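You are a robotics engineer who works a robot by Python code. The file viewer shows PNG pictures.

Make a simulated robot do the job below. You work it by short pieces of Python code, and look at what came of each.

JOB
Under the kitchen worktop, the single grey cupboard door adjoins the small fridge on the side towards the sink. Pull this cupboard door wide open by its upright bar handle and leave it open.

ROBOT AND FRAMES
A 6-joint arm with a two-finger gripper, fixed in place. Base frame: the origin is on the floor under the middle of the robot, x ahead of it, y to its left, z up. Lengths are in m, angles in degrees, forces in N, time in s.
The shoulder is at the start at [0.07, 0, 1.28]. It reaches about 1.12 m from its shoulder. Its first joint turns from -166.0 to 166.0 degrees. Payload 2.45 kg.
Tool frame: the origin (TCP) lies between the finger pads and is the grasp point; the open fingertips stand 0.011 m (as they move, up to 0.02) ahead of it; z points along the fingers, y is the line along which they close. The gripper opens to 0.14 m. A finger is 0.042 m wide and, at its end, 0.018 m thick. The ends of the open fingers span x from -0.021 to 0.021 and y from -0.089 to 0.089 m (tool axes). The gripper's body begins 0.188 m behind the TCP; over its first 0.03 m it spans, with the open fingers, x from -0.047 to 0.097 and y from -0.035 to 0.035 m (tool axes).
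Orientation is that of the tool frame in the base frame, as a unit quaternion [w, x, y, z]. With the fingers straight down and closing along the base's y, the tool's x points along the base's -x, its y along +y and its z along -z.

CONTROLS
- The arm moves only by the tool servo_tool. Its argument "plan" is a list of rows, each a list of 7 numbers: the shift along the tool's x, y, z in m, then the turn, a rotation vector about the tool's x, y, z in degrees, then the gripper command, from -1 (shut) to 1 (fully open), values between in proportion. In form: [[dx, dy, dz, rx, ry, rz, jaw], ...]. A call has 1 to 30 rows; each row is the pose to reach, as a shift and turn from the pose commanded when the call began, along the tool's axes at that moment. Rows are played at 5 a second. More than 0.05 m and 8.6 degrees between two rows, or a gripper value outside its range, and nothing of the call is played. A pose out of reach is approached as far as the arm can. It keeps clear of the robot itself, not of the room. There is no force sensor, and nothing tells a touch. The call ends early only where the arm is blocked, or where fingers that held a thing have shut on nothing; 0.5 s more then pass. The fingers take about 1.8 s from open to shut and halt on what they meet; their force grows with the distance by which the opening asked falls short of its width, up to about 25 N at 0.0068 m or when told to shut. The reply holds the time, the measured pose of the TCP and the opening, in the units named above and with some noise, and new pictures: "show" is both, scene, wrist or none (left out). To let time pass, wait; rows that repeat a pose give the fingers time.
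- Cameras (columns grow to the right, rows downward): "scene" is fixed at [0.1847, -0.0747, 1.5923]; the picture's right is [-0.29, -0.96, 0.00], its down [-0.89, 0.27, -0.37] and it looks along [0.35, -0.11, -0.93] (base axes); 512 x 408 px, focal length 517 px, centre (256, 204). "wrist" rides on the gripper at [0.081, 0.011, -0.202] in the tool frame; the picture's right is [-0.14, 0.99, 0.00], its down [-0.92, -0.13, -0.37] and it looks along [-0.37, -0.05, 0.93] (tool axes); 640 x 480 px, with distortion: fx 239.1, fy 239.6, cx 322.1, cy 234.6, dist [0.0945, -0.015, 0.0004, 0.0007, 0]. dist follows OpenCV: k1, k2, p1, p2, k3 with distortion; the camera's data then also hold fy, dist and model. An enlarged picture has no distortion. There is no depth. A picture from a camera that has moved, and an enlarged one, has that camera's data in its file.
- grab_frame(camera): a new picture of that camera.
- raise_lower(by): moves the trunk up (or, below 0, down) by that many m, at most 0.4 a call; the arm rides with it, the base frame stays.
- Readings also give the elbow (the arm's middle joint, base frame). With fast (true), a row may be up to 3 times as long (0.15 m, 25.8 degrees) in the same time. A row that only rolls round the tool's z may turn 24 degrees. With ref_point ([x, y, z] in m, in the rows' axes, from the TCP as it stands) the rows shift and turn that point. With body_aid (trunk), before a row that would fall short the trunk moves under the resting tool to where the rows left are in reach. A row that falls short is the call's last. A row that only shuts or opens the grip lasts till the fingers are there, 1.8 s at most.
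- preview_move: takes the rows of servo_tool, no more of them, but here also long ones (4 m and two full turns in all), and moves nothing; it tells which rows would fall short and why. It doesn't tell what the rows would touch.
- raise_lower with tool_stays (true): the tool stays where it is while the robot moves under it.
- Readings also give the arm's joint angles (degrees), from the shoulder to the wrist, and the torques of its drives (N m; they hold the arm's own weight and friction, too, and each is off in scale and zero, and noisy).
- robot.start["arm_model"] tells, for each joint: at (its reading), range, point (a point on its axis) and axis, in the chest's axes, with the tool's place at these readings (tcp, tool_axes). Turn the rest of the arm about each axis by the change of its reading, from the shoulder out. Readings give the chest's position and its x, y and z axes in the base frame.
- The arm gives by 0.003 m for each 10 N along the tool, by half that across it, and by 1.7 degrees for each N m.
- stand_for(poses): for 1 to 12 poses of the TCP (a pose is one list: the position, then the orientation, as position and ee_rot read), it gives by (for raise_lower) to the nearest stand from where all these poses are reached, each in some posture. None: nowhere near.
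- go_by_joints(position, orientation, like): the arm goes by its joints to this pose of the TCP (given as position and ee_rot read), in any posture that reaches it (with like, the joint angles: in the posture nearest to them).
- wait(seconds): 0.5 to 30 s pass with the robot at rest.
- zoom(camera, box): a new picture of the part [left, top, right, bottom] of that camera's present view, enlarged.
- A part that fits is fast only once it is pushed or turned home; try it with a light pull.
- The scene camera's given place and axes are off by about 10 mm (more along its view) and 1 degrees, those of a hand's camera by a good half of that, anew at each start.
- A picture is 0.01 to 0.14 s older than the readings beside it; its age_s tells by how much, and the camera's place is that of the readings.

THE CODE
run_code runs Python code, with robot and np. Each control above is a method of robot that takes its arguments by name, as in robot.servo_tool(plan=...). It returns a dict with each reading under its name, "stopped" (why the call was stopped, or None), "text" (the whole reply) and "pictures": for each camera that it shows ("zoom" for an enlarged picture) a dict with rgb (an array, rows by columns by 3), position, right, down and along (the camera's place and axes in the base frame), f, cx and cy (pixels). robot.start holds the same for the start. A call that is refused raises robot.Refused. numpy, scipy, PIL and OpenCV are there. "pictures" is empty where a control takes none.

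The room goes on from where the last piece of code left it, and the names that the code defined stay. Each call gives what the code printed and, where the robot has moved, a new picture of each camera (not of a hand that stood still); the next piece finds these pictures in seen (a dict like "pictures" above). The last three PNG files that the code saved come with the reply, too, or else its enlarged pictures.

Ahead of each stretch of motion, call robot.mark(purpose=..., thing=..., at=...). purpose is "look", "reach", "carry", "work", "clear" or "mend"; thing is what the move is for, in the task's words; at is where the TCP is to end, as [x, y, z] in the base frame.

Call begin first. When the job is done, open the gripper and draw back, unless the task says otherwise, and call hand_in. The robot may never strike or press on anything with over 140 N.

Request:
begin()

```text
The code runs in /workdir/runs/start0.
t: 0.0
position: [0.5927, 0.0482, 0.9563]
ee_rot: [0.0, 0.0, 1.0, 0.0]
opening: 0.14
joint angles: [-5.2, 38.2, 0.0, 110.1, 0.0, 31.7, 5.2]
joint torques: [1.11, -26.1, 2.19, -4.31, 0.15, 0.08, -0.27]
elbow: [0.3581, 0.0238, 1.5815]
trunk travel left (down, up): [-0.09, 0.14]
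chest position: [0.0397, 0.0003, 1.2805]
chest axes: [[1.0, 0.0004, 0.0], [-0.0004, 1.0, 0.0], [0.0, 0.0, 1.0]]
at 0 s; pictures: scene, wrist
```

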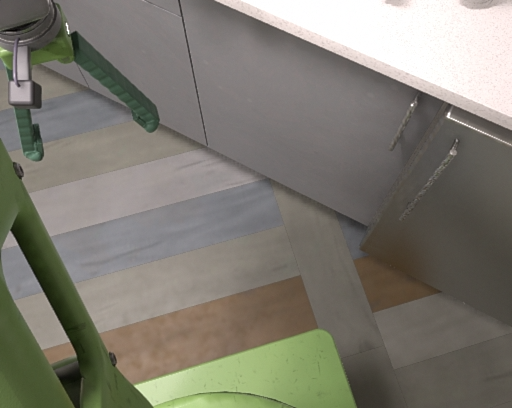

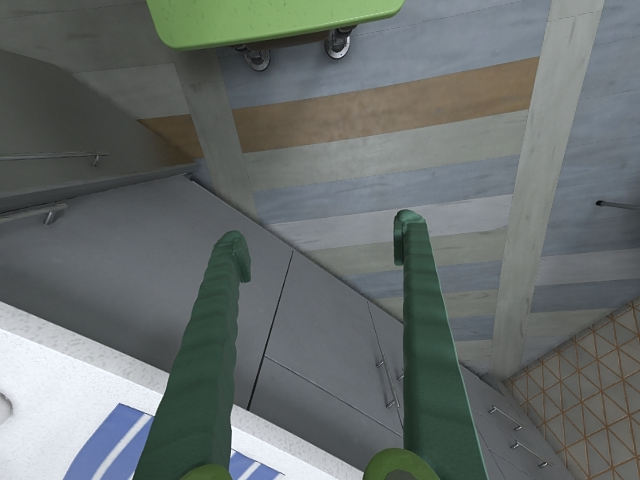

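```python
import json
from PIL import Image
s=robot.start
print(s.keys())
print(s['arm_model'])
for k,p in s['pictures'].items():
    print(k,{a:b for a,b in p.items() if a!='rgb'})
    Image.fromarray(p['rgb']).resize((p['rgb'].shape[1]*2,p['rgb'].shape[0]*2),Image.LANCZOS).save(k+'0.png')
z=robot.zoom(camera='scene',box=[350,70,490,240])
print(z['text'])
z1=z['pictures']['zoom']
print({a:b for a,b in z1.items() if a!='rgb'}, z1['rgb'].shape)
Image.fromarray(z1['rgb']).save('z1.png')
```

```text
dict_keys(['stopped', 'text', 't', 'position', 'ee_rot', 'opening', 'joint angles', 'joint torques', 'elbow', 'trunk travel left (down, up)', 'chest position', 'chest axes', 'pictures', 'arm_model'])
{'at': [-5.18, 38.18, 0.0, 110.11, 0.0, 31.71, 5.15], 'range': [[-164.0, 164.0], [-84.0, 118.0], [0.0, 0.0], [2.0, 147.0], [-164.0, 164.0], [-115.0, 115.0], [-172.0, 172.0]], 'point': [[0.03, 0.0, -0.175], [0.03, 0.0, 0.0], [0.1068, 0.007, 0.0981], [0.3175, 0.026, 0.3022], [0.4157, 0.0349, 0.2188], [0.5524, 0.0473, -0.0034], [0.5524, 0.0473, -0.0734]], 'axis': [[0.0, 0.0, -1.0], [-0.0902, 0.9959, 0.0], [0.0, 0.0, 0.0], [-0.0902, 0.9959, 0.0], [0.5234, 0.0474, -0.8507], [-0.0902, 0.9959, 0.0], [0.0, 0.0, -1.0]], 'slides': [False, False, False, False, False, False, False], 'tcp': [0.5524, 0.0473, -0.3234], 'tool_axes': [[-1.0, -0.0004, 0.0], [-0.0004, 1.0, 0.0], [0.0, 0.0, -1.0]]}
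scene {'position': array([ 0.1847, -0.0747,  1.5923]), 'right': array([-0.2934, -0.956 ,  0.    ]), 'down': array([-0.8896,  0.2731, -0.3661]), 'along': array([ 0.3499, -0.1074, -0.9306]), 'f': 516.7, 'cx': 256.0, 'cy': 204.0, 'age_s': 0.111}
wrist {'position': array([0.5117, 0.0578, 1.1585]), 'right': array([1.380e-01, 9.904e-01, 3.000e-04]), 'down': array([ 0.9207, -0.1283,  0.3688]), 'along': array([ 0.3653, -0.0506, -0.9295]), 'f': 239.1, 'cx': 322.1, 'cy': 234.6, 'fy': 239.6, 'dist': array([ 0.0945, -0.015 ,  0.0004,  0.0007,  0.    ]), 'model': 'radial', 'age_s': 0.101}
2.40 times; it has an f, cx and cy of its own
{'position': array([ 0.1847, -0.0747,  1.5923]), 'right': array([-0.2934, -0.956 ,  0.    ]), 'down': array([-0.8896,  0.2731, -0.3661]), 'along': array([ 0.3499, -0.1074, -0.9306]), 'f': 1240.2, 'cx': -102.4, 'cy': 321.6, 'age_s': 0.111} (408, 512, 3)
at 0 s; pictures: scene0.png, wrist0.png, z1.png
```

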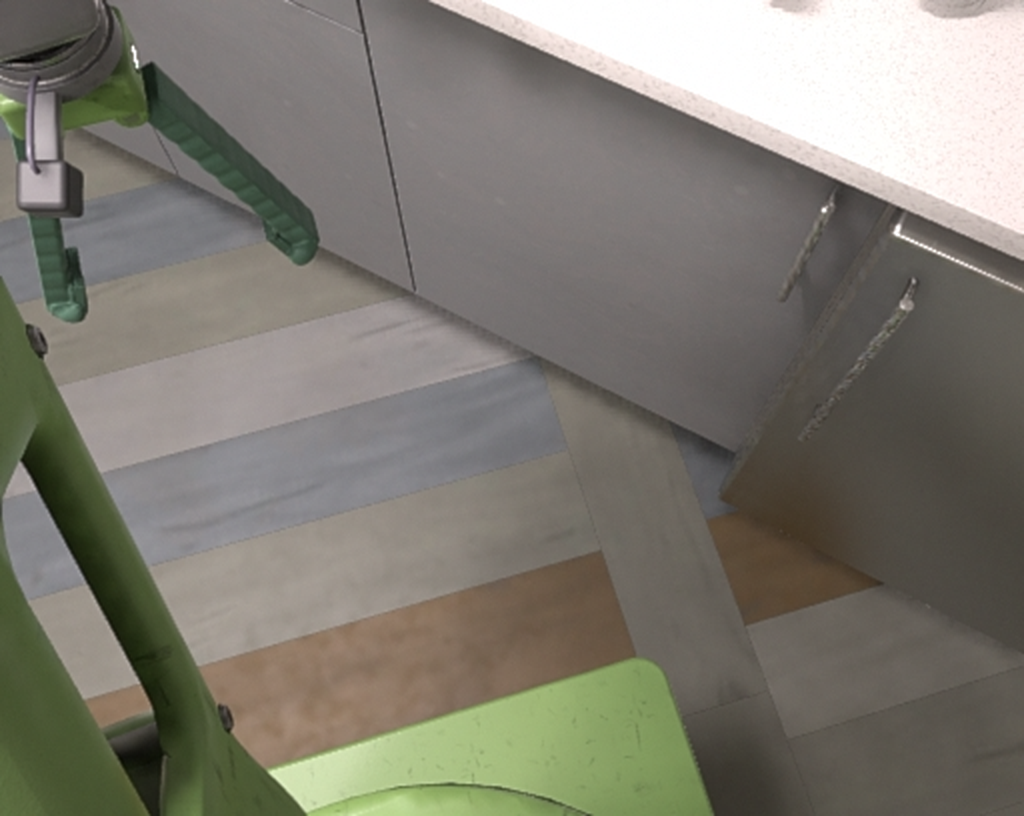

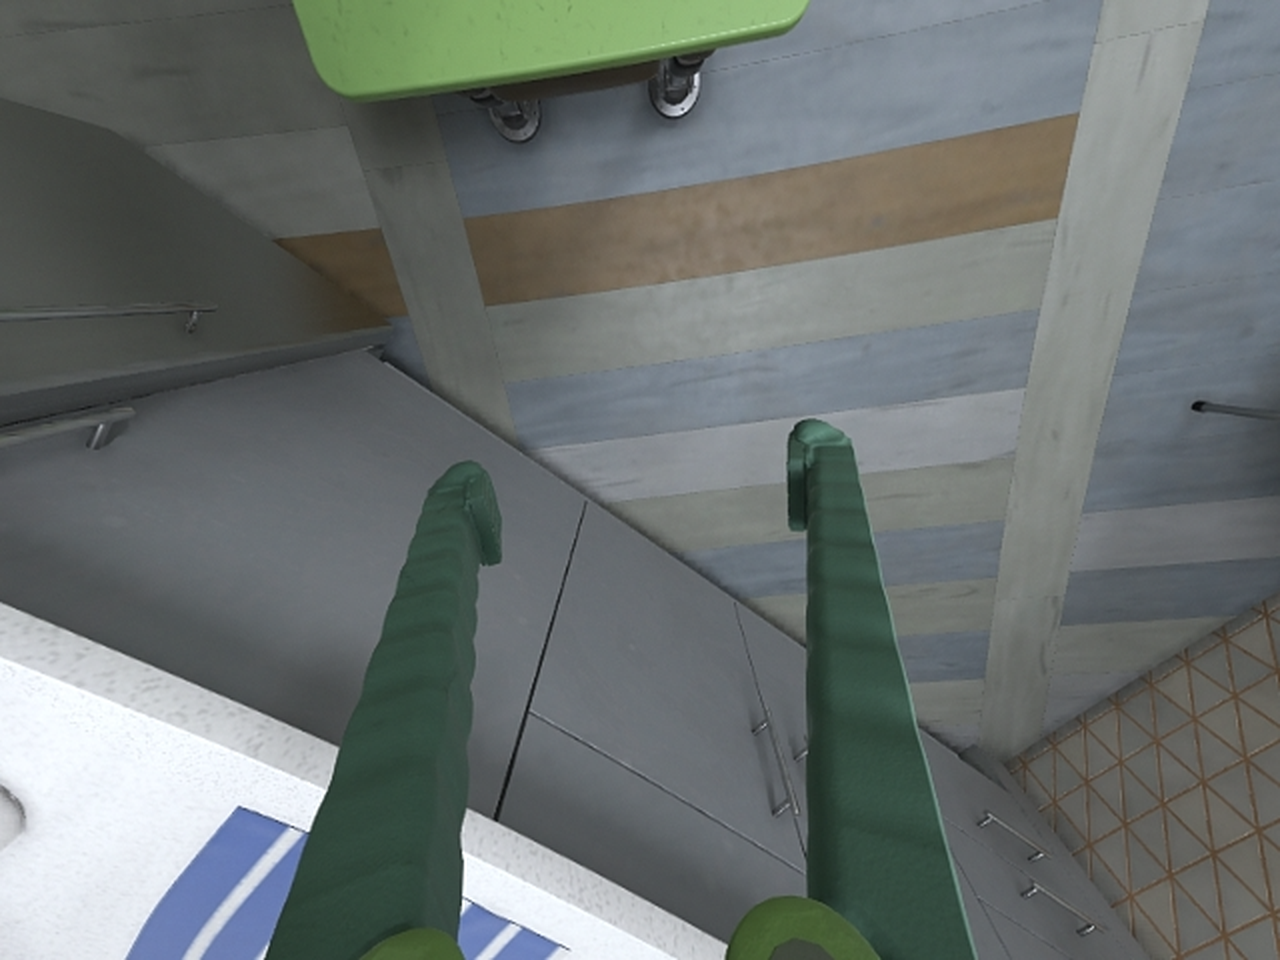

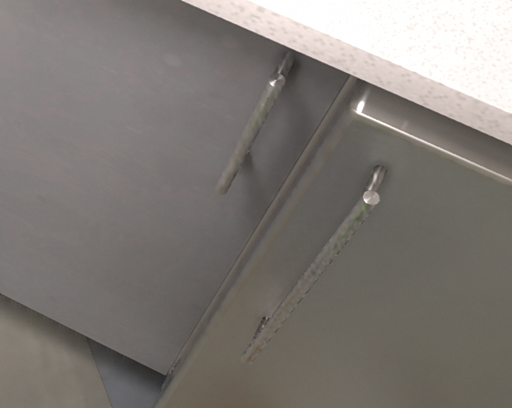

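```python
import cv2
def Z(cam,box,name):
    r=robot.zoom(camera=cam,box=box); p=r['pictures']['zoom']
    im=Image.fromarray(p['rgb']); im=im.resize((im.width*2,im.height*2),Image.LANCZOS); im.save(name+'.png')
    print(name,r['text'],{a:b for a,b in p.items() if a!='rgb'})
    return p
za=Z('scene',[365,85,450,155],'za')
zb=Z('wrist',[0,170,106,250],'zb')
zc=Z('wrist',[130,130,236,210],'zc')
```

```text
za 5.83 times; it has an f, cx and cy of its own {'position': array([ 0.1847, -0.0747,  1.5923]), 'right': array([-0.2934, -0.956 ,  0.    ]), 'down': array([-0.8896,  0.2731, -0.3661]), 'along': array([ 0.3499, -0.1074, -0.9306]), 'f': 3011.8, 'cx': -627.0, 'cy': 693.6, 'age_s': 0.111}
zb 6.39 times; it has an f, cx and cy of its own {'position': array([0.5117, 0.0578, 1.1585]), 'right': array([1.380e-01, 9.904e-01, 3.000e-04]), 'down': array([ 0.9207, -0.1283,  0.3688]), 'along': array([ 0.3653, -0.0506, -0.9295]), 'f': 1528.6, 'cx': 1901.7, 'cy': 387.8, 'age_s': 0.101}
zc 6.14 times; it has an f, cx and cy of its own {'position': array([0.5117, 0.0578, 1.1585]), 'right': array([1.380e-01, 9.904e-01, 3.000e-04]), 'down': array([ 0.9207, -0.1283,  0.3688]), 'along': array([ 0.3653, -0.0506, -0.9295]), 'f': 1467.5, 'cx': 1139.3, 'cy': 624.0, 'age_s': 0.101}
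at 0 s; pictures: za.png, zb.png, zc.png
```

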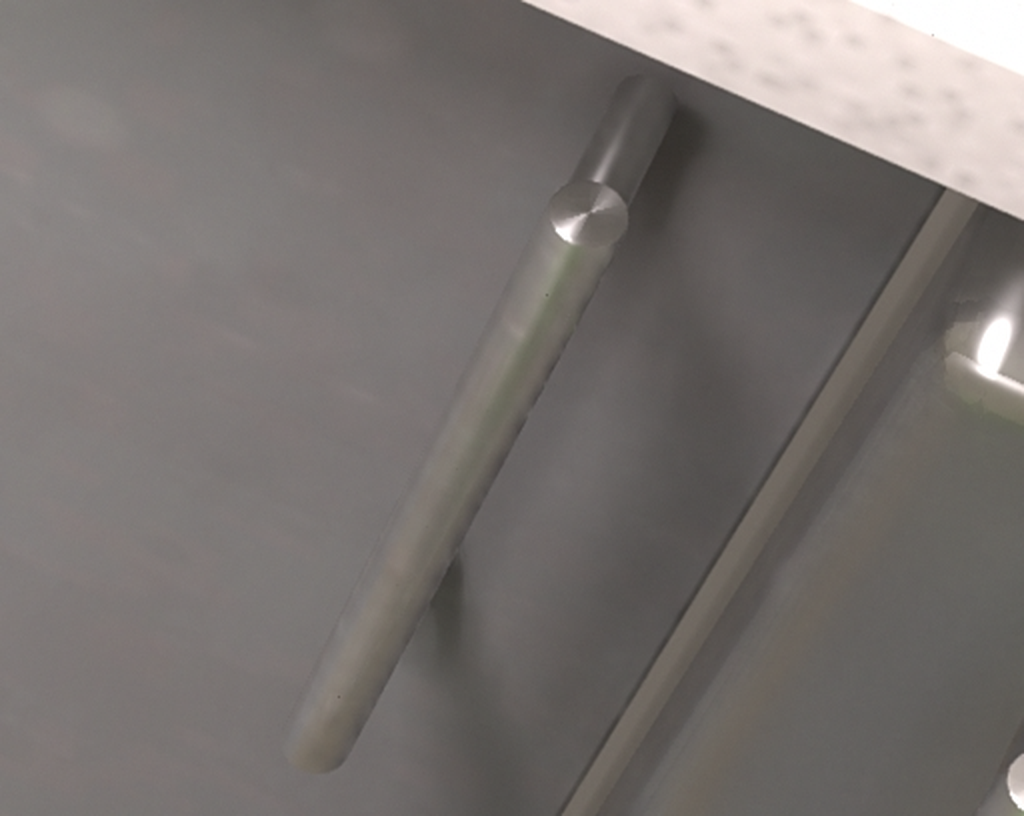

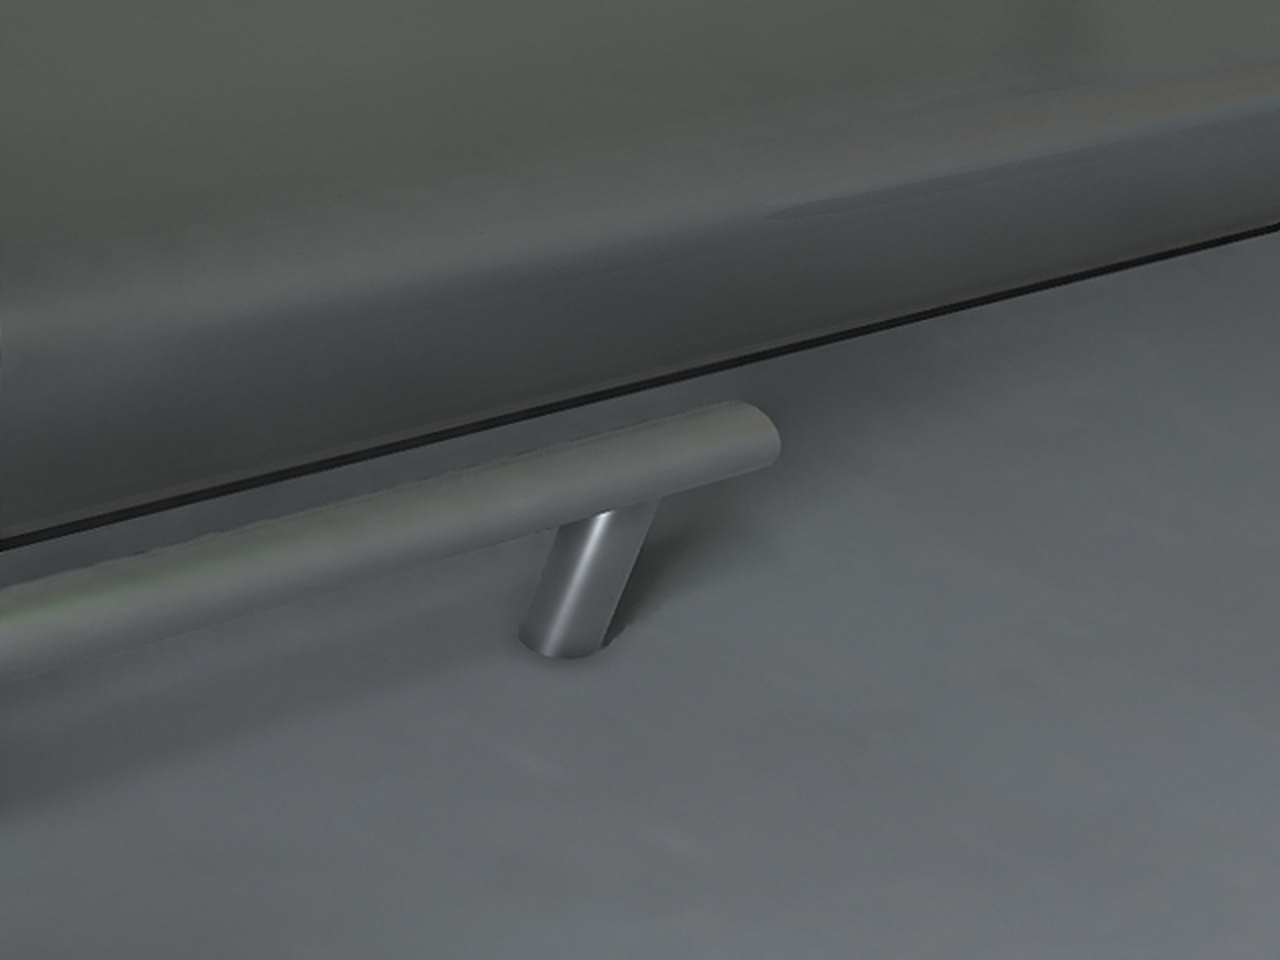

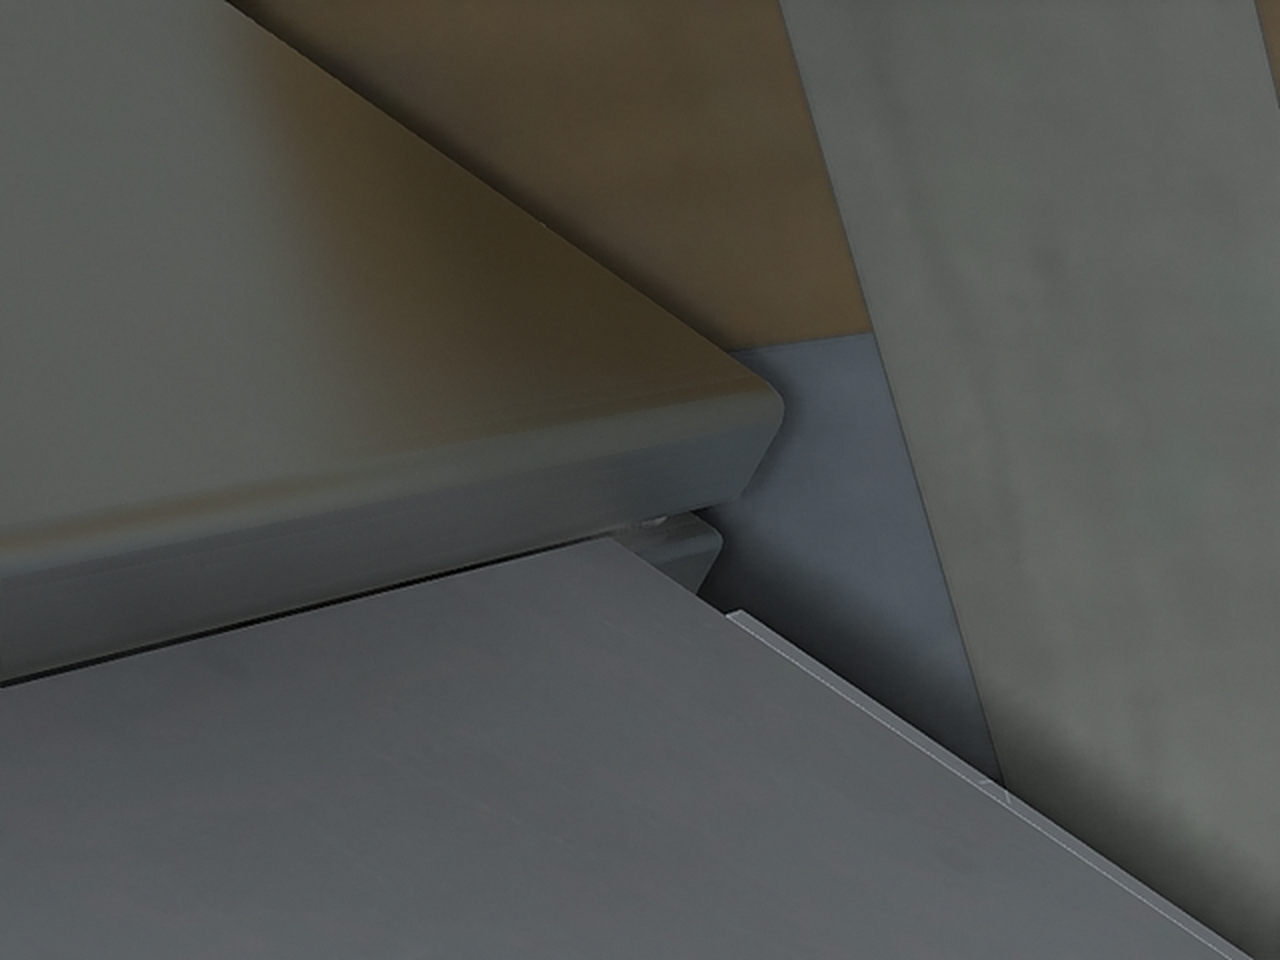

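```python
zd=Z('scene',[165,110,250,178],'zd')
ze=Z('wrist',[240,210,346,290],'ze')
zf=Z('scene',[325,195,410,263],'zf')
```

```text
zd 6.00 times; it has an f, cx and cy of its own {'position': array([ 0.1847, -0.0747,  1.5923]), 'right': array([-0.2934, -0.956 ,  0.    ]), 'down': array([-0.8896,  0.2731, -0.3661]), 'along': array([ 0.3499, -0.1074, -0.9306]), 'f': 3100.4, 'cx': 547.0, 'cy': 564.0, 'age_s': 0.111}
ze 6.04 times; it has an f, cx and cy of its own {'position': array([0.5117, 0.0578, 1.1585]), 'right': array([1.380e-01, 9.904e-01, 3.000e-04]), 'down': array([ 0.9207, -0.1283,  0.3688]), 'along': array([ 0.3653, -0.0506, -0.9295]), 'f': 1445.0, 'cx': 493.3, 'cy': 147.7, 'age_s': 0.101}
zf 6.00 times; it has an f, cx and cy of its own {'position': array([ 0.1847, -0.0747,  1.5923]), 'right': array([-0.2934, -0.956 ,  0.    ]), 'down': array([-0.8896,  0.2731, -0.3661]), 'along': array([ 0.3499, -0.1074, -0.9306]), 'f': 3100.4, 'cx': -413.0, 'cy': 54.0, 'age_s': 0.111}
at 0 s; pictures: zd.png, ze.png, zf.png
```

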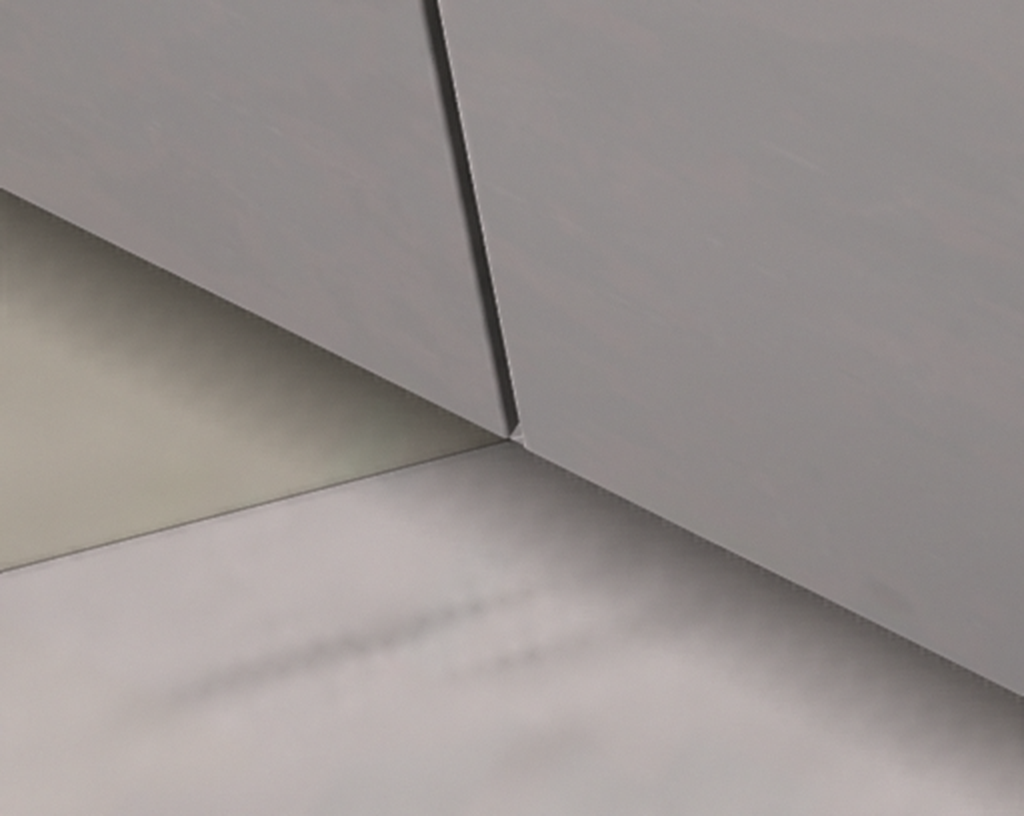

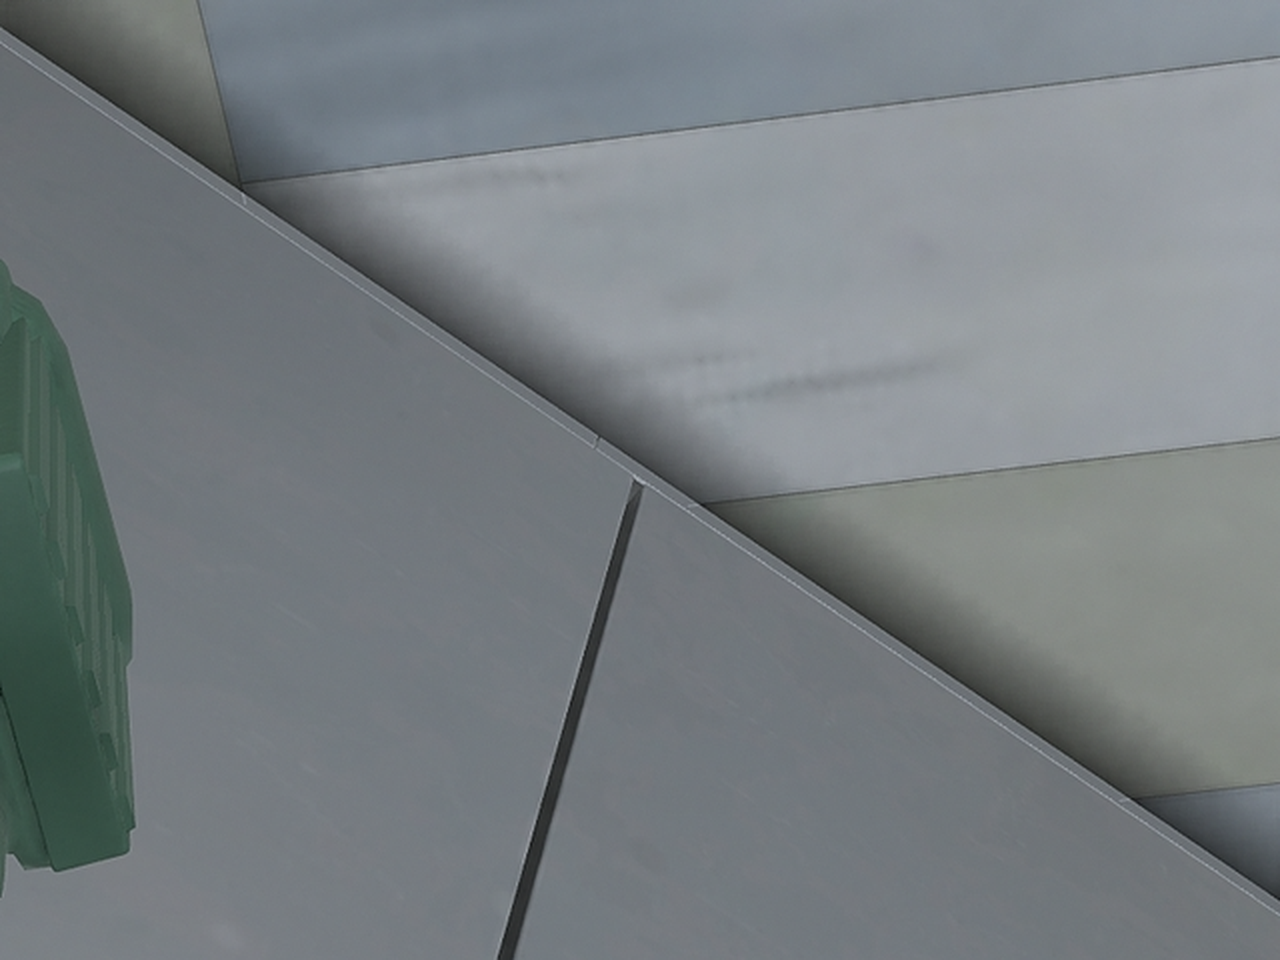

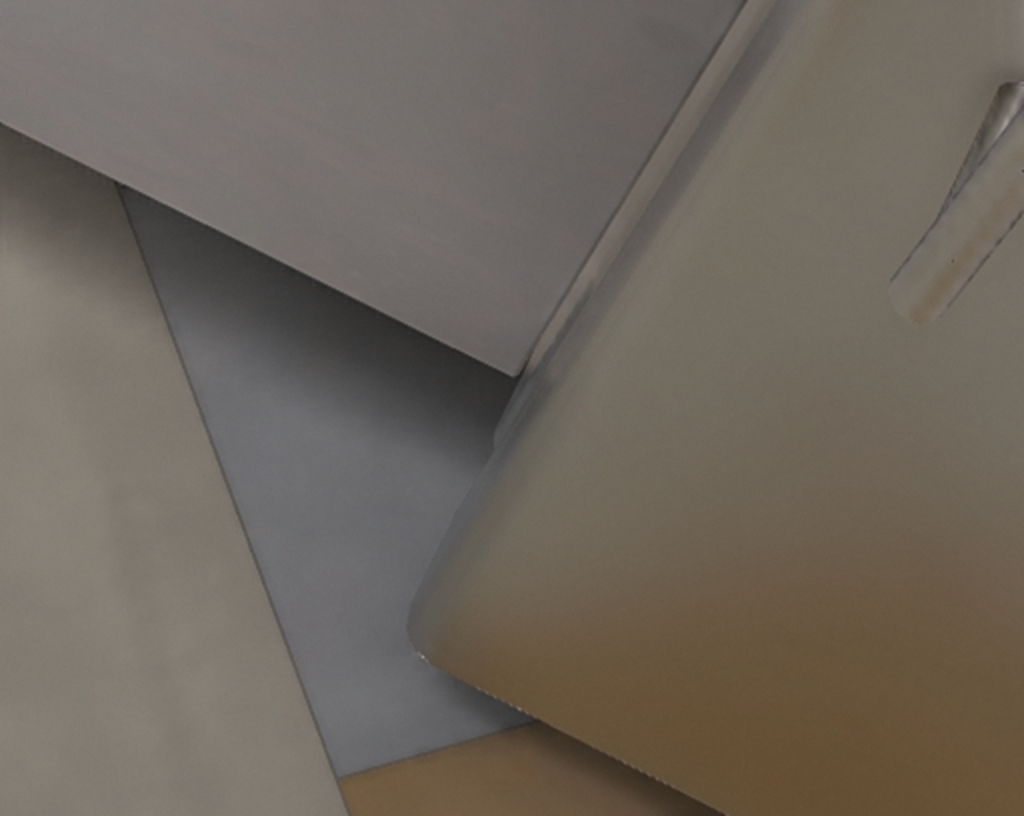

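```python
from scipy.spatial.transform import Rotation as Rot
np.set_printoptions(precision=4,suppress=True)
def ray(p,u,v,sc=2):
    u=u/sc;v=v/sc
    if 'dist' in p:
        K=np.array([[p['f'],0,p['cx']],[0,p['fy'],p['cy']],[0,0,1]])
        x,y=cv2.undistortPointsIter(np.array([[[u,v]]],float),K,np.array(p['dist']),None,None,(3,100,1e-9))[0,0]
    else: x=(u-p['cx'])/p['f'];y=(v-p['cy'])/p['f']
    d=p['right']*x+p['down']*y+p['along']
    return np.array(p['position']),d/np.linalg.norm(d)
def tri(*rs):
    A=np.zeros((3,3));b=np.zeros(3)
    for o,d in rs:
        M=np.eye(3)-np.outer(d,d);A+=M;b+=M@o
    x=np.linalg.solve(A,b)
    return x,[float(np.linalg.norm(np.cross(x-o,d))) for o,d in rs]
def atz(r,z):
    o,d=r;return o+d*(z-o[2])/d[2]
S=s['pictures']['scene'];W=s['pictures']['wrist']
pairs={'hinge_bot':(ray(zd,524,447),ray(ze,634,478)),
'free_bot':(ray(zf,515,377),ray(zc,610,537)),
'handle_bot':(ray(za,318,748),ray(zb,752,434)),
'floor1':(ray(zf,338,778),ray(zc,873,333)),
'floor2':(ray(S,602,550),ray(W,466,218)),
'floor3':(ray(S,567,450),ray(W,486,306)),
'floor4':(ray(S,541,357),ray(W,504,384)),
'floor5':(ray(S,746,624),ray(W,381,228)),
'fr_handle_bot':(ray(zf,915,300),ray(W,214,308)),
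'base corner':(ray(S,655,663),ray(W,337,93)),
}
for k,(a,b) in pairs.items(): print(k,tri(a,b),atz(a,0),atz(b,0))
```

```text
hinge_bot (array([ 1.0076, -0.161 ,  0.0507]), [0.0012234691407676127, 0.0012234691407675103]) [ 1.0334 -0.1632  0.    ] [ 1.0315 -0.1717  0.    ]
free_bot (array([ 0.5791, -0.5558,  0.0856]), [0.0002366308314219329, 0.00023663083142186285]) [ 0.6017 -0.5833  0.    ] [ 0.5842 -0.6045  0.    ]
handle_bot (array([ 0.5773, -0.4862,  0.6423]), [0.0008300962686907128, 0.0008300962686907225]) [ 0.8413 -0.7637  0.    ] [ 0.6605 -1.1649  0.    ]
floor1 (array([ 0.5267, -0.5178, -0.0801]), [0.0007584746130952877, 0.0007584746130954227]) [ 0.5108 -0.4971  0.    ] [ 0.5252 -0.48    0.    ]
floor2 (array([ 0.4192, -0.2271,  0.3634]), [0.0425209258578082, 0.042520925857808096]) [ 0.5128 -0.3233  0.    ] [ 0.3544 -0.2979  0.    ]
floor3 (array([ 0.5403, -0.2227,  0.392 ]), [0.043329657765094697, 0.043329657765094634]) [ 0.6868 -0.3226  0.    ] [ 0.5257 -0.3046  0.    ]
floor4 (array([ 0.6631, -0.2288,  0.3905]), [0.04694650954244249, 0.04694650954244242]) [ 0.8575 -0.3324  0.    ] [ 0.7017 -0.3098  0.    ]
floor5 (array([ 0.3443, -0.5139, -0.0743]), [0.0028133474574671196, 0.0028133474574669926]) [ 0.3389 -0.4965  0.    ] [ 0.3528 -0.4772  0.    ]
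fr_handle_bot (array([ 0.4813, -0.5278,  0.4333]), [0.0015501524930175241, 0.0015501524930173743]) [ 0.5904 -0.6957 -0.    ] [ 0.4649 -0.8798  0.    ]
base corner (array([ 0.2835, -0.2648,  0.4587]), [0.001453856273152806, 0.001453856273152843]) [ 0.3247 -0.3434  0.    ] [ 0.1328 -0.4741  0.    ]
at 0 s; pictures: none, as the robot has not moved
```

```python
zg=Z('scene',[250,170,400,330],'zg')
zh=Z('wrist',[160,50,300,240],'zh')
zi=Z('scene',[0,30,170,170],'zi')
```

```text
zg 2.55 times; it has an f, cx and cy of its own {'position': array([ 0.1847, -0.0747,  1.5923]), 'right': array([-0.2934, -0.956 ,  0.    ]), 'down': array([-0.8896,  0.2731, -0.3661]), 'along': array([ 0.3499, -0.1074, -0.9306]), 'f': 1317.7, 'cx': 80.1, 'cy': 86.7, 'age_s': 0.111}
zh 2.64 times; it has an f, cx and cy of its own {'position': array([0.5117, 0.0578, 1.1585]), 'right': array([0.138 , 0.9904, 0.0003]), 'down': array([ 0.9207, -0.1283,  0.3688]), 'along': array([ 0.3653, -0.0506, -0.9295]), 'f': 632.4, 'cx': 554.8, 'cy': 465.6, 'age_s': 0.101}
zi 2.91 times; it has an f, cx and cy of its own {'position': array([ 0.1847, -0.0747,  1.5923]), 'right': array([-0.2934, -0.956 ,  0.    ]), 'down': array([-0.8896,  0.2731, -0.3661]), 'along': array([ 0.3499, -0.1074, -0.9306]), 'f': 1505.9, 'cx': 746.1, 'cy': 507.1, 'age_s': 0.111}
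at 0 s; pictures: zg.png, zh.png, zi.png
```

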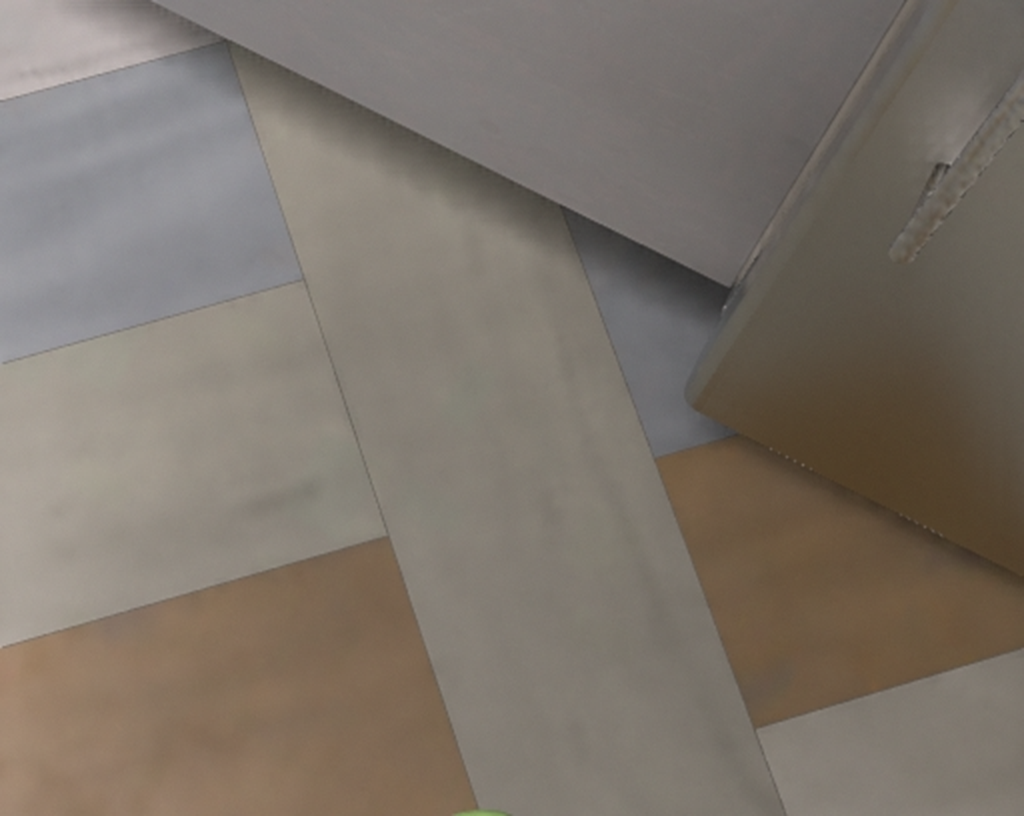

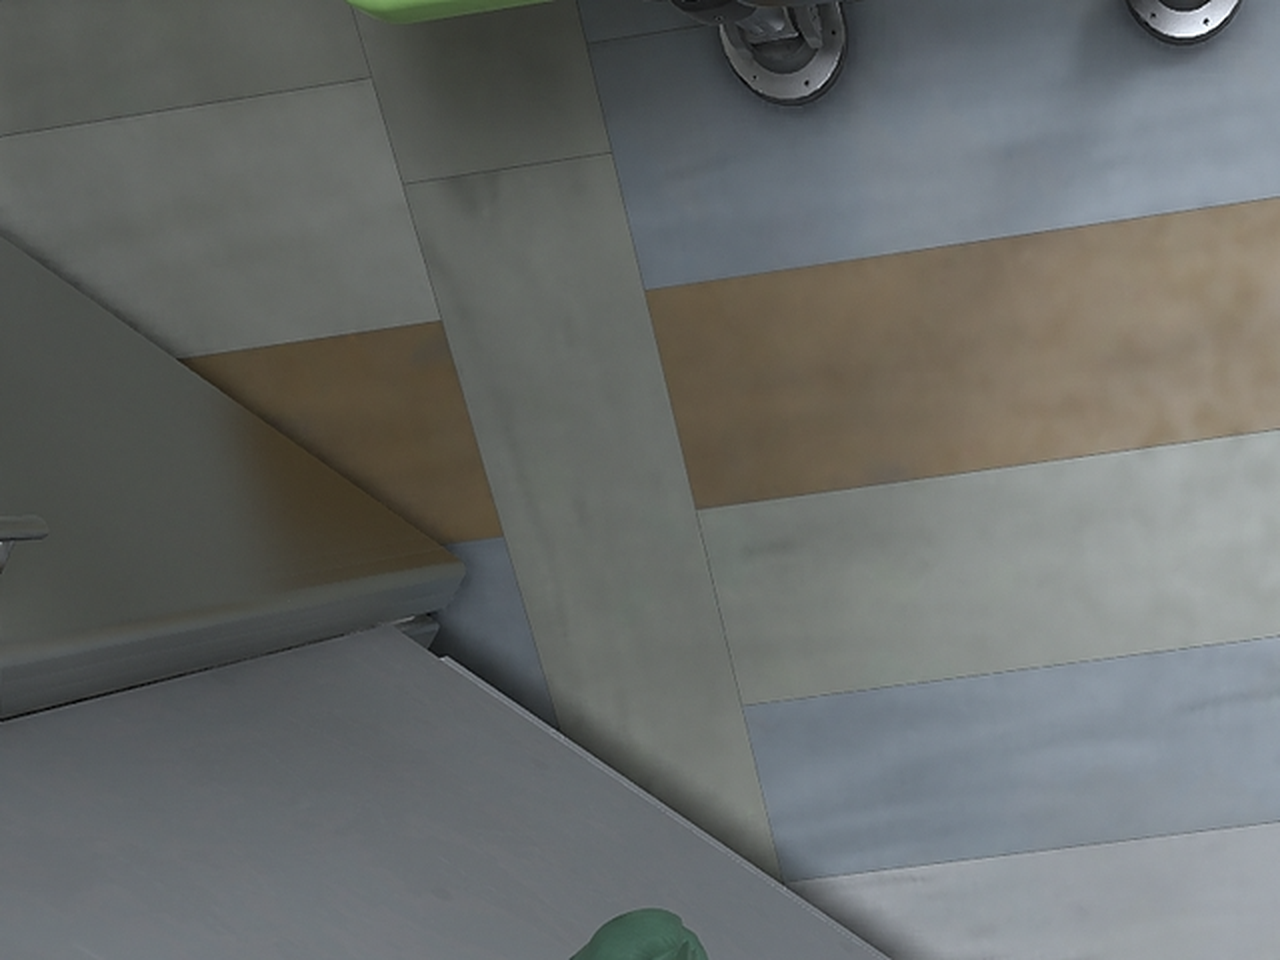

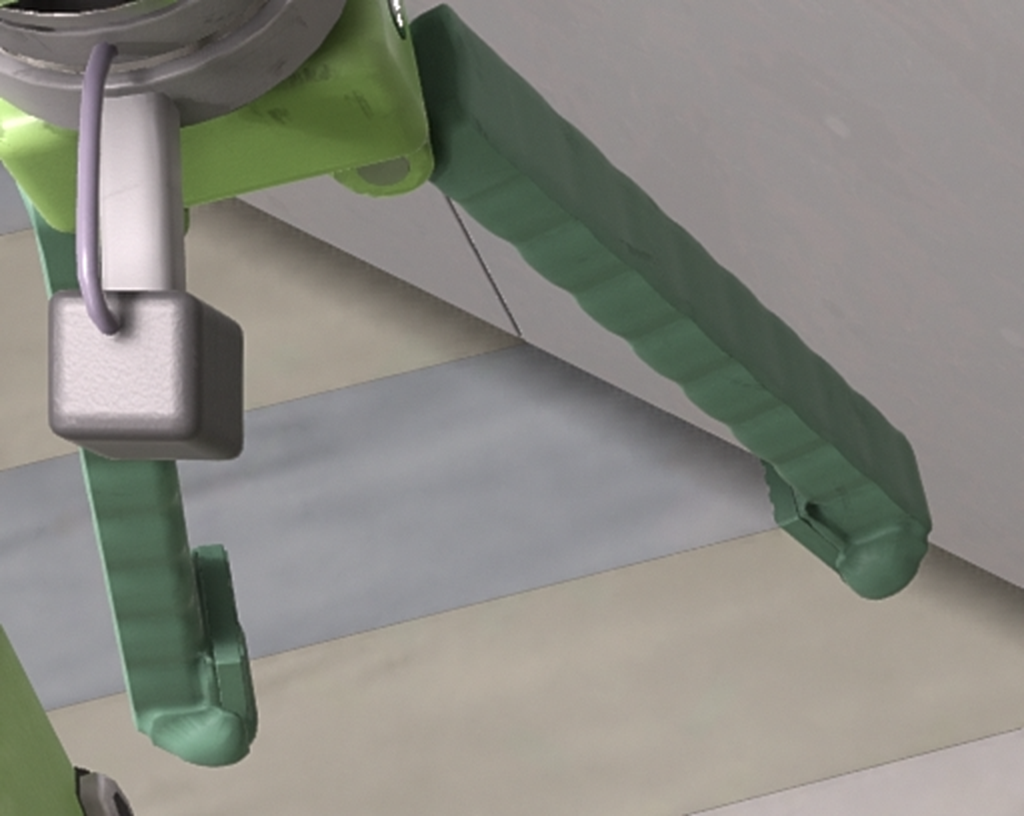

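```python
from scipy.optimize import least_squares
P0=dict(Hx=.98,Hy=-.155,phi=np.radians(43),w=.55,zb=.1,ha=.5,hs=.035,hz0=.66,hz1=.82,pz0=.68,pz1=.8,w2=.45,fa=.6,fs=.09,fz0=.45,fz1=.8,ov=.02,wz0=.88,wz1=.92)
for c in 'sw':
    for i in range(6): P0[c+str(i)]=0.
def K(P,a,n,z):
    u=-np.array([np.cos(P['phi']),np.sin(P['phi']),0]);nn=np.array([-np.sin(P['phi']),np.cos(P['phi']),0])
    return np.array([P['Hx'],P['Hy'],z])+a*u+n*nn
def cray(P,c,p,u,v,sc=2):
    o,d=ray(p,u,v,sc)
    M=np.array([p['right'],p['down'],p['along']]).T
    return o+M@np.array([P[c+str(i)] for i in range(3)]), M@Rot.from_rotvec([P[c+str(i)] for i in range(3,6)]).apply(np.linalg.solve(M,d))
obs=[]
def pt(f,c,p,u,v,sg=.001): obs.append(('p',f,c,p,u,v,sg))
def ln(f,c,p,u,v,sg=.001): obs.append(('l',f,c,p,u,v,sg))
def floor(name,*os):
    x=atz(ray(*os[0][1:4]),0);P0[name+'x']=x[0];P0[name+'y']=x[1]
    for o in os: pt(lambda P,name=name:np.array([P[name+'x'],P[name+'y'],0]),*o)
floor('f1',('s',zf,338,778),('w',zc,873,333))
floor('f2',('s',zg,387,535),('w',zh,696,510))
floor('f3',('s',zg,303,279),('w',zh,742,705))
floor('f4',('s',zg,227,42),('w',ze,241,184))
floor('f5',('s',zg,755,729),('w',zh,441,320))
floor('f6',('s',S,772,690,.002),('w',zh,402,184))
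floor('f7',('s',S,789,738,.002),('w',zh,371,77))
f=lambda P:K(P,0,0,P['zb']); pt(f,'s',zd,524,447);pt(f,'w',ze,634,478)
f=lambda P:K(P,P['w'],0,P['zb']); pt(f,'s',zf,515,377);pt(f,'w',zc,610,537)
f=lambda P:K(P,-P['w2'],0,P['zb']); pt(f,'s',zi,521,337);pt(f,'w',W,734,601,.004)
hb=lambda P:K(P,P['ha'],P['hs'],P['hz0']); pt(hb,'s',za,318,748);pt(hb,'w',zb,752,434)
ht=lambda P:K(P,P['ha'],P['hs'],P['hz1']); pt(ht,'s',za,589,213)
pb=lambda P:K(P,P['ha'],0,P['pz0']); pt(pb,'w',zb,562,636)
ptp=lambda P:K(P,P['ha'],0,P['pz1']); pt(ptp,'s',za,647,100,.002)
fb=lambda P:K(P,P['fa'],P['fs'],P['fz0']); pt(fb,'s',zf,917,298);pt(fb,'w',zh,40,526,.002)
ft=lambda P:K(P,P['fa'],P['fs'],P['fz1']); pt(ft,'s',z1,743,396)
hl=lambda P:(K(P,0,0,0),K(P,0,0,1)); ln(hl,'s',zd,439,0); ln(hl,'w',ze,497,958); ln(hl,'s',S,359.5,1,.002); ln(hl,'w',W,496,815,.003)
fl=lambda P:(K(P,P['w'],0,0),K(P,P['w'],0,1)); ln(fl,'s',za,942,190);ln(fl,'s',za,558,812);ln(fl,'w',zb,2,551);ln(fl,'w',zb,1278,231)
wl0=lambda P:(K(P,0,P['ov'],P['wz0']),K(P,1,P['ov'],P['wz0'])); ln(wl0,'s',za,524,0);ln(wl0,'s',za,1022,221);ln(wl0,'s',S,430,0,.002);ln(wl0,'w',W,2,603,.003);ln(wl0,'w',W,335,747,.003);ln(wl0,'w',W,725,943,.003)
def resid(x,keys,verbose=False):
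    P=dict(zip(keys,x));r=[]
    for t,f,c,p,u,v,sg in obs:
        o,d=cray(P,c,p,u,v)
        if t=='p':
            e=f(P)-o;e=np.cross(e/np.linalg.norm(e),d)/sg
        else:
            a,b=f(P);n=np.cross(a-o,b-o);e=np.array([n@d/np.linalg.norm(n)/sg])
        if verbose and np.linalg.norm(e)>1.5: print(t,c,u,v,np.linalg.norm(e).round(1))
        r+=list(e)
    for c,sp,sr in(('s',.008,.012),('w',.0045,.007)):
        r+=[P[c+str(i)]/sp for i in range(3)]+[P[c+str(i)]/sr for i in range(3,6)]
    r.append(((P['pz0']-P['hz0'])-(P['hz1']-P['pz1']))/.002)
    return np.array(r)
def fit():
    keys=list(P0);o=least_squares(resid,[P0[k] for k in keys],args=(keys,),x_scale=.01)
    sd=np.sqrt(np.diag(np.linalg.pinv(o.jac.T@o.jac)));resid(o.x,keys,True)
    print('cost',o.cost);print('; '.join(f'{k} {v:.4f}±{e:.4f}' for k,v,e in zip(keys,o.x,sd)))
    return dict(zip(keys,o.x))
P=fit();print(hb(P),ht(P),np.degrees(P['phi']))
```

```text
code6:53: RuntimeWarning: invalid value encountered in sqrt
  sd=np.sqrt(np.diag(np.linalg.pinv(o.jac.T@o.jac)));resid(o.x,keys,True)
p s 338 778 2.3
p w 873 333 1.9
p s 387 535 2.9
p w 696 510 2.2
p s 303 279 2.5
p w 742 705 1.9
p s 227 42 1.7
p s 755 729 2.5
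p w 441 320 2.1
p s 789 738 1.8
p s 524 447 12.1
p w 634 478 4.0
p s 515 377 14.8
p w 610 537 10.4
p s 521 337 20.3
p w 734 601 9.6
p s 318 748 4.8
p w 752 434 1.8
p s 589 213 3.4
p s 917 298 5.5
p s 743 396 4.4
l s 439 0 4.4
l w 497 958 2.1
l s 359.5 1 6.3
l w 496 815 1.9
l s 942 190 1.8
l s 558 812 4.7
l w 1278 231 2.9
cost 3651.701211724017
Hx 0.8861±0.0050; Hy -0.1168±0.0048; phi 0.7921±0.0064; w 0.3755±0.0023; zb 0.2311±0.0050; ha 0.3437±0.0021; hs 0.0242±0.0009; hz0 0.5668±0.0034; hz1 0.6889±0.0034; pz0 0.5811±0.0032; pz1 0.6764±0.0037; w2 0.2638±0.0019; fa 0.4166±0.0025; fs 0.0451±0.0021; fz0 0.4191±0.0047; fz1 0.6577±0.0040; ov 0.0155±0.0034; wz0 0.7049±0.0038; wz1 610.1455±nan; s0 -0.0940±0.0046; s1 -0.0111±0.0042; s2 0.3930±0.0026; s3 -0.0018±0.0028; s4 0.0404±0.0032; s5 -0.0147±0.0058; w0 -0.0216±0.0040; w1 -0.0238±0.0040; w3 -0.0010±0.0022; w4 -0.0167±0.0033; w5 -0.0071±0.0056; f1x 0.5939±0.0051; f1y -0.4122±0.0051; f2x 0.5949±0.0047; f2y -0.2752±0.0049; f3x 0.7295±0.0049; f3y -0.2768±0.0050; f4x 0.8650±0.0051; f4y -0.2791±0.0053; f5x 0.4579±0.0049; f5y -0.4104±0.0051; f6x 0.3790±0.0049; f6y -0.4109±0.0052; f7x 0.3218±0.0049; f7y -0.4100±0.0052
[ 0.6276 -0.3445  0.5668] [ 0.6276 -0.3445  0.6889] 45.381495115804206
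at 0 s; pictures: none, as the robot has not moved
```

```python
P0['wn']=.45;P0.pop('wz1')
f=lambda P:K(P,-P['wn'],0,P['zb'])
for i,o in enumerate(obs):
    if (o[4],o[5]) in((521,337),(734,601)): obs[i]=(o[0],f)+o[2:]
P=fit();print(hb(P),ht(P),np.degrees(P['phi']))
```

```text
cost 4.273303461561445
Hx 0.9514±0.0055; Hy -0.1452±0.0055; phi 0.7715±0.0063; w 0.5424±0.0033; zb 0.1511±0.0057; ha 0.4989±0.0031; hs 0.0367±0.0012; hz0 0.6658±0.0037; hz1 0.8338±0.0041; pz0 0.6862±0.0035; pz1 0.8136±0.0046; w2 -0.0022±0.0037; fa 0.5933±0.0035; fs 0.0775±0.0026; fz0 0.4707±0.0055; fz1 0.8105±0.0053; ov 0.0387±0.0046; wz0 0.8747±0.0052; s0 -0.0013±0.0052; s1 -0.0042±0.0046; s2 0.0047±0.0054; s3 -0.0046±0.0027; s4 -0.0054±0.0030; s5 0.0005±0.0058; w0 -0.0001±0.0041; w1 -0.0011±0.0040; w3 0.0087±0.0021; w4 -0.0046±0.0033; w5 -0.0005±0.0056; f1x 0.5118±0.0057; f1y -0.4853±0.0055; f2x 0.5138±0.0052; f2y -0.3115±0.0052; f3x 0.6861±0.0053; f3y -0.3134±0.0054; f4x 0.8594±0.0055; f4y -0.3161±0.0058; f5x 0.3381±0.0056; f5y -0.4833±0.0055; f6x 0.2387±0.0057; f6y -0.4828±0.0056; f7x 0.1655±0.0057; f7y -0.4818±0.0057; wn 0.4548±0.0038
[ 0.5682 -0.4667  0.6658] [ 0.5682 -0.4667  0.8338] 44.2051019796872
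at 0 s; pictures: none, as the robot has not moved
```

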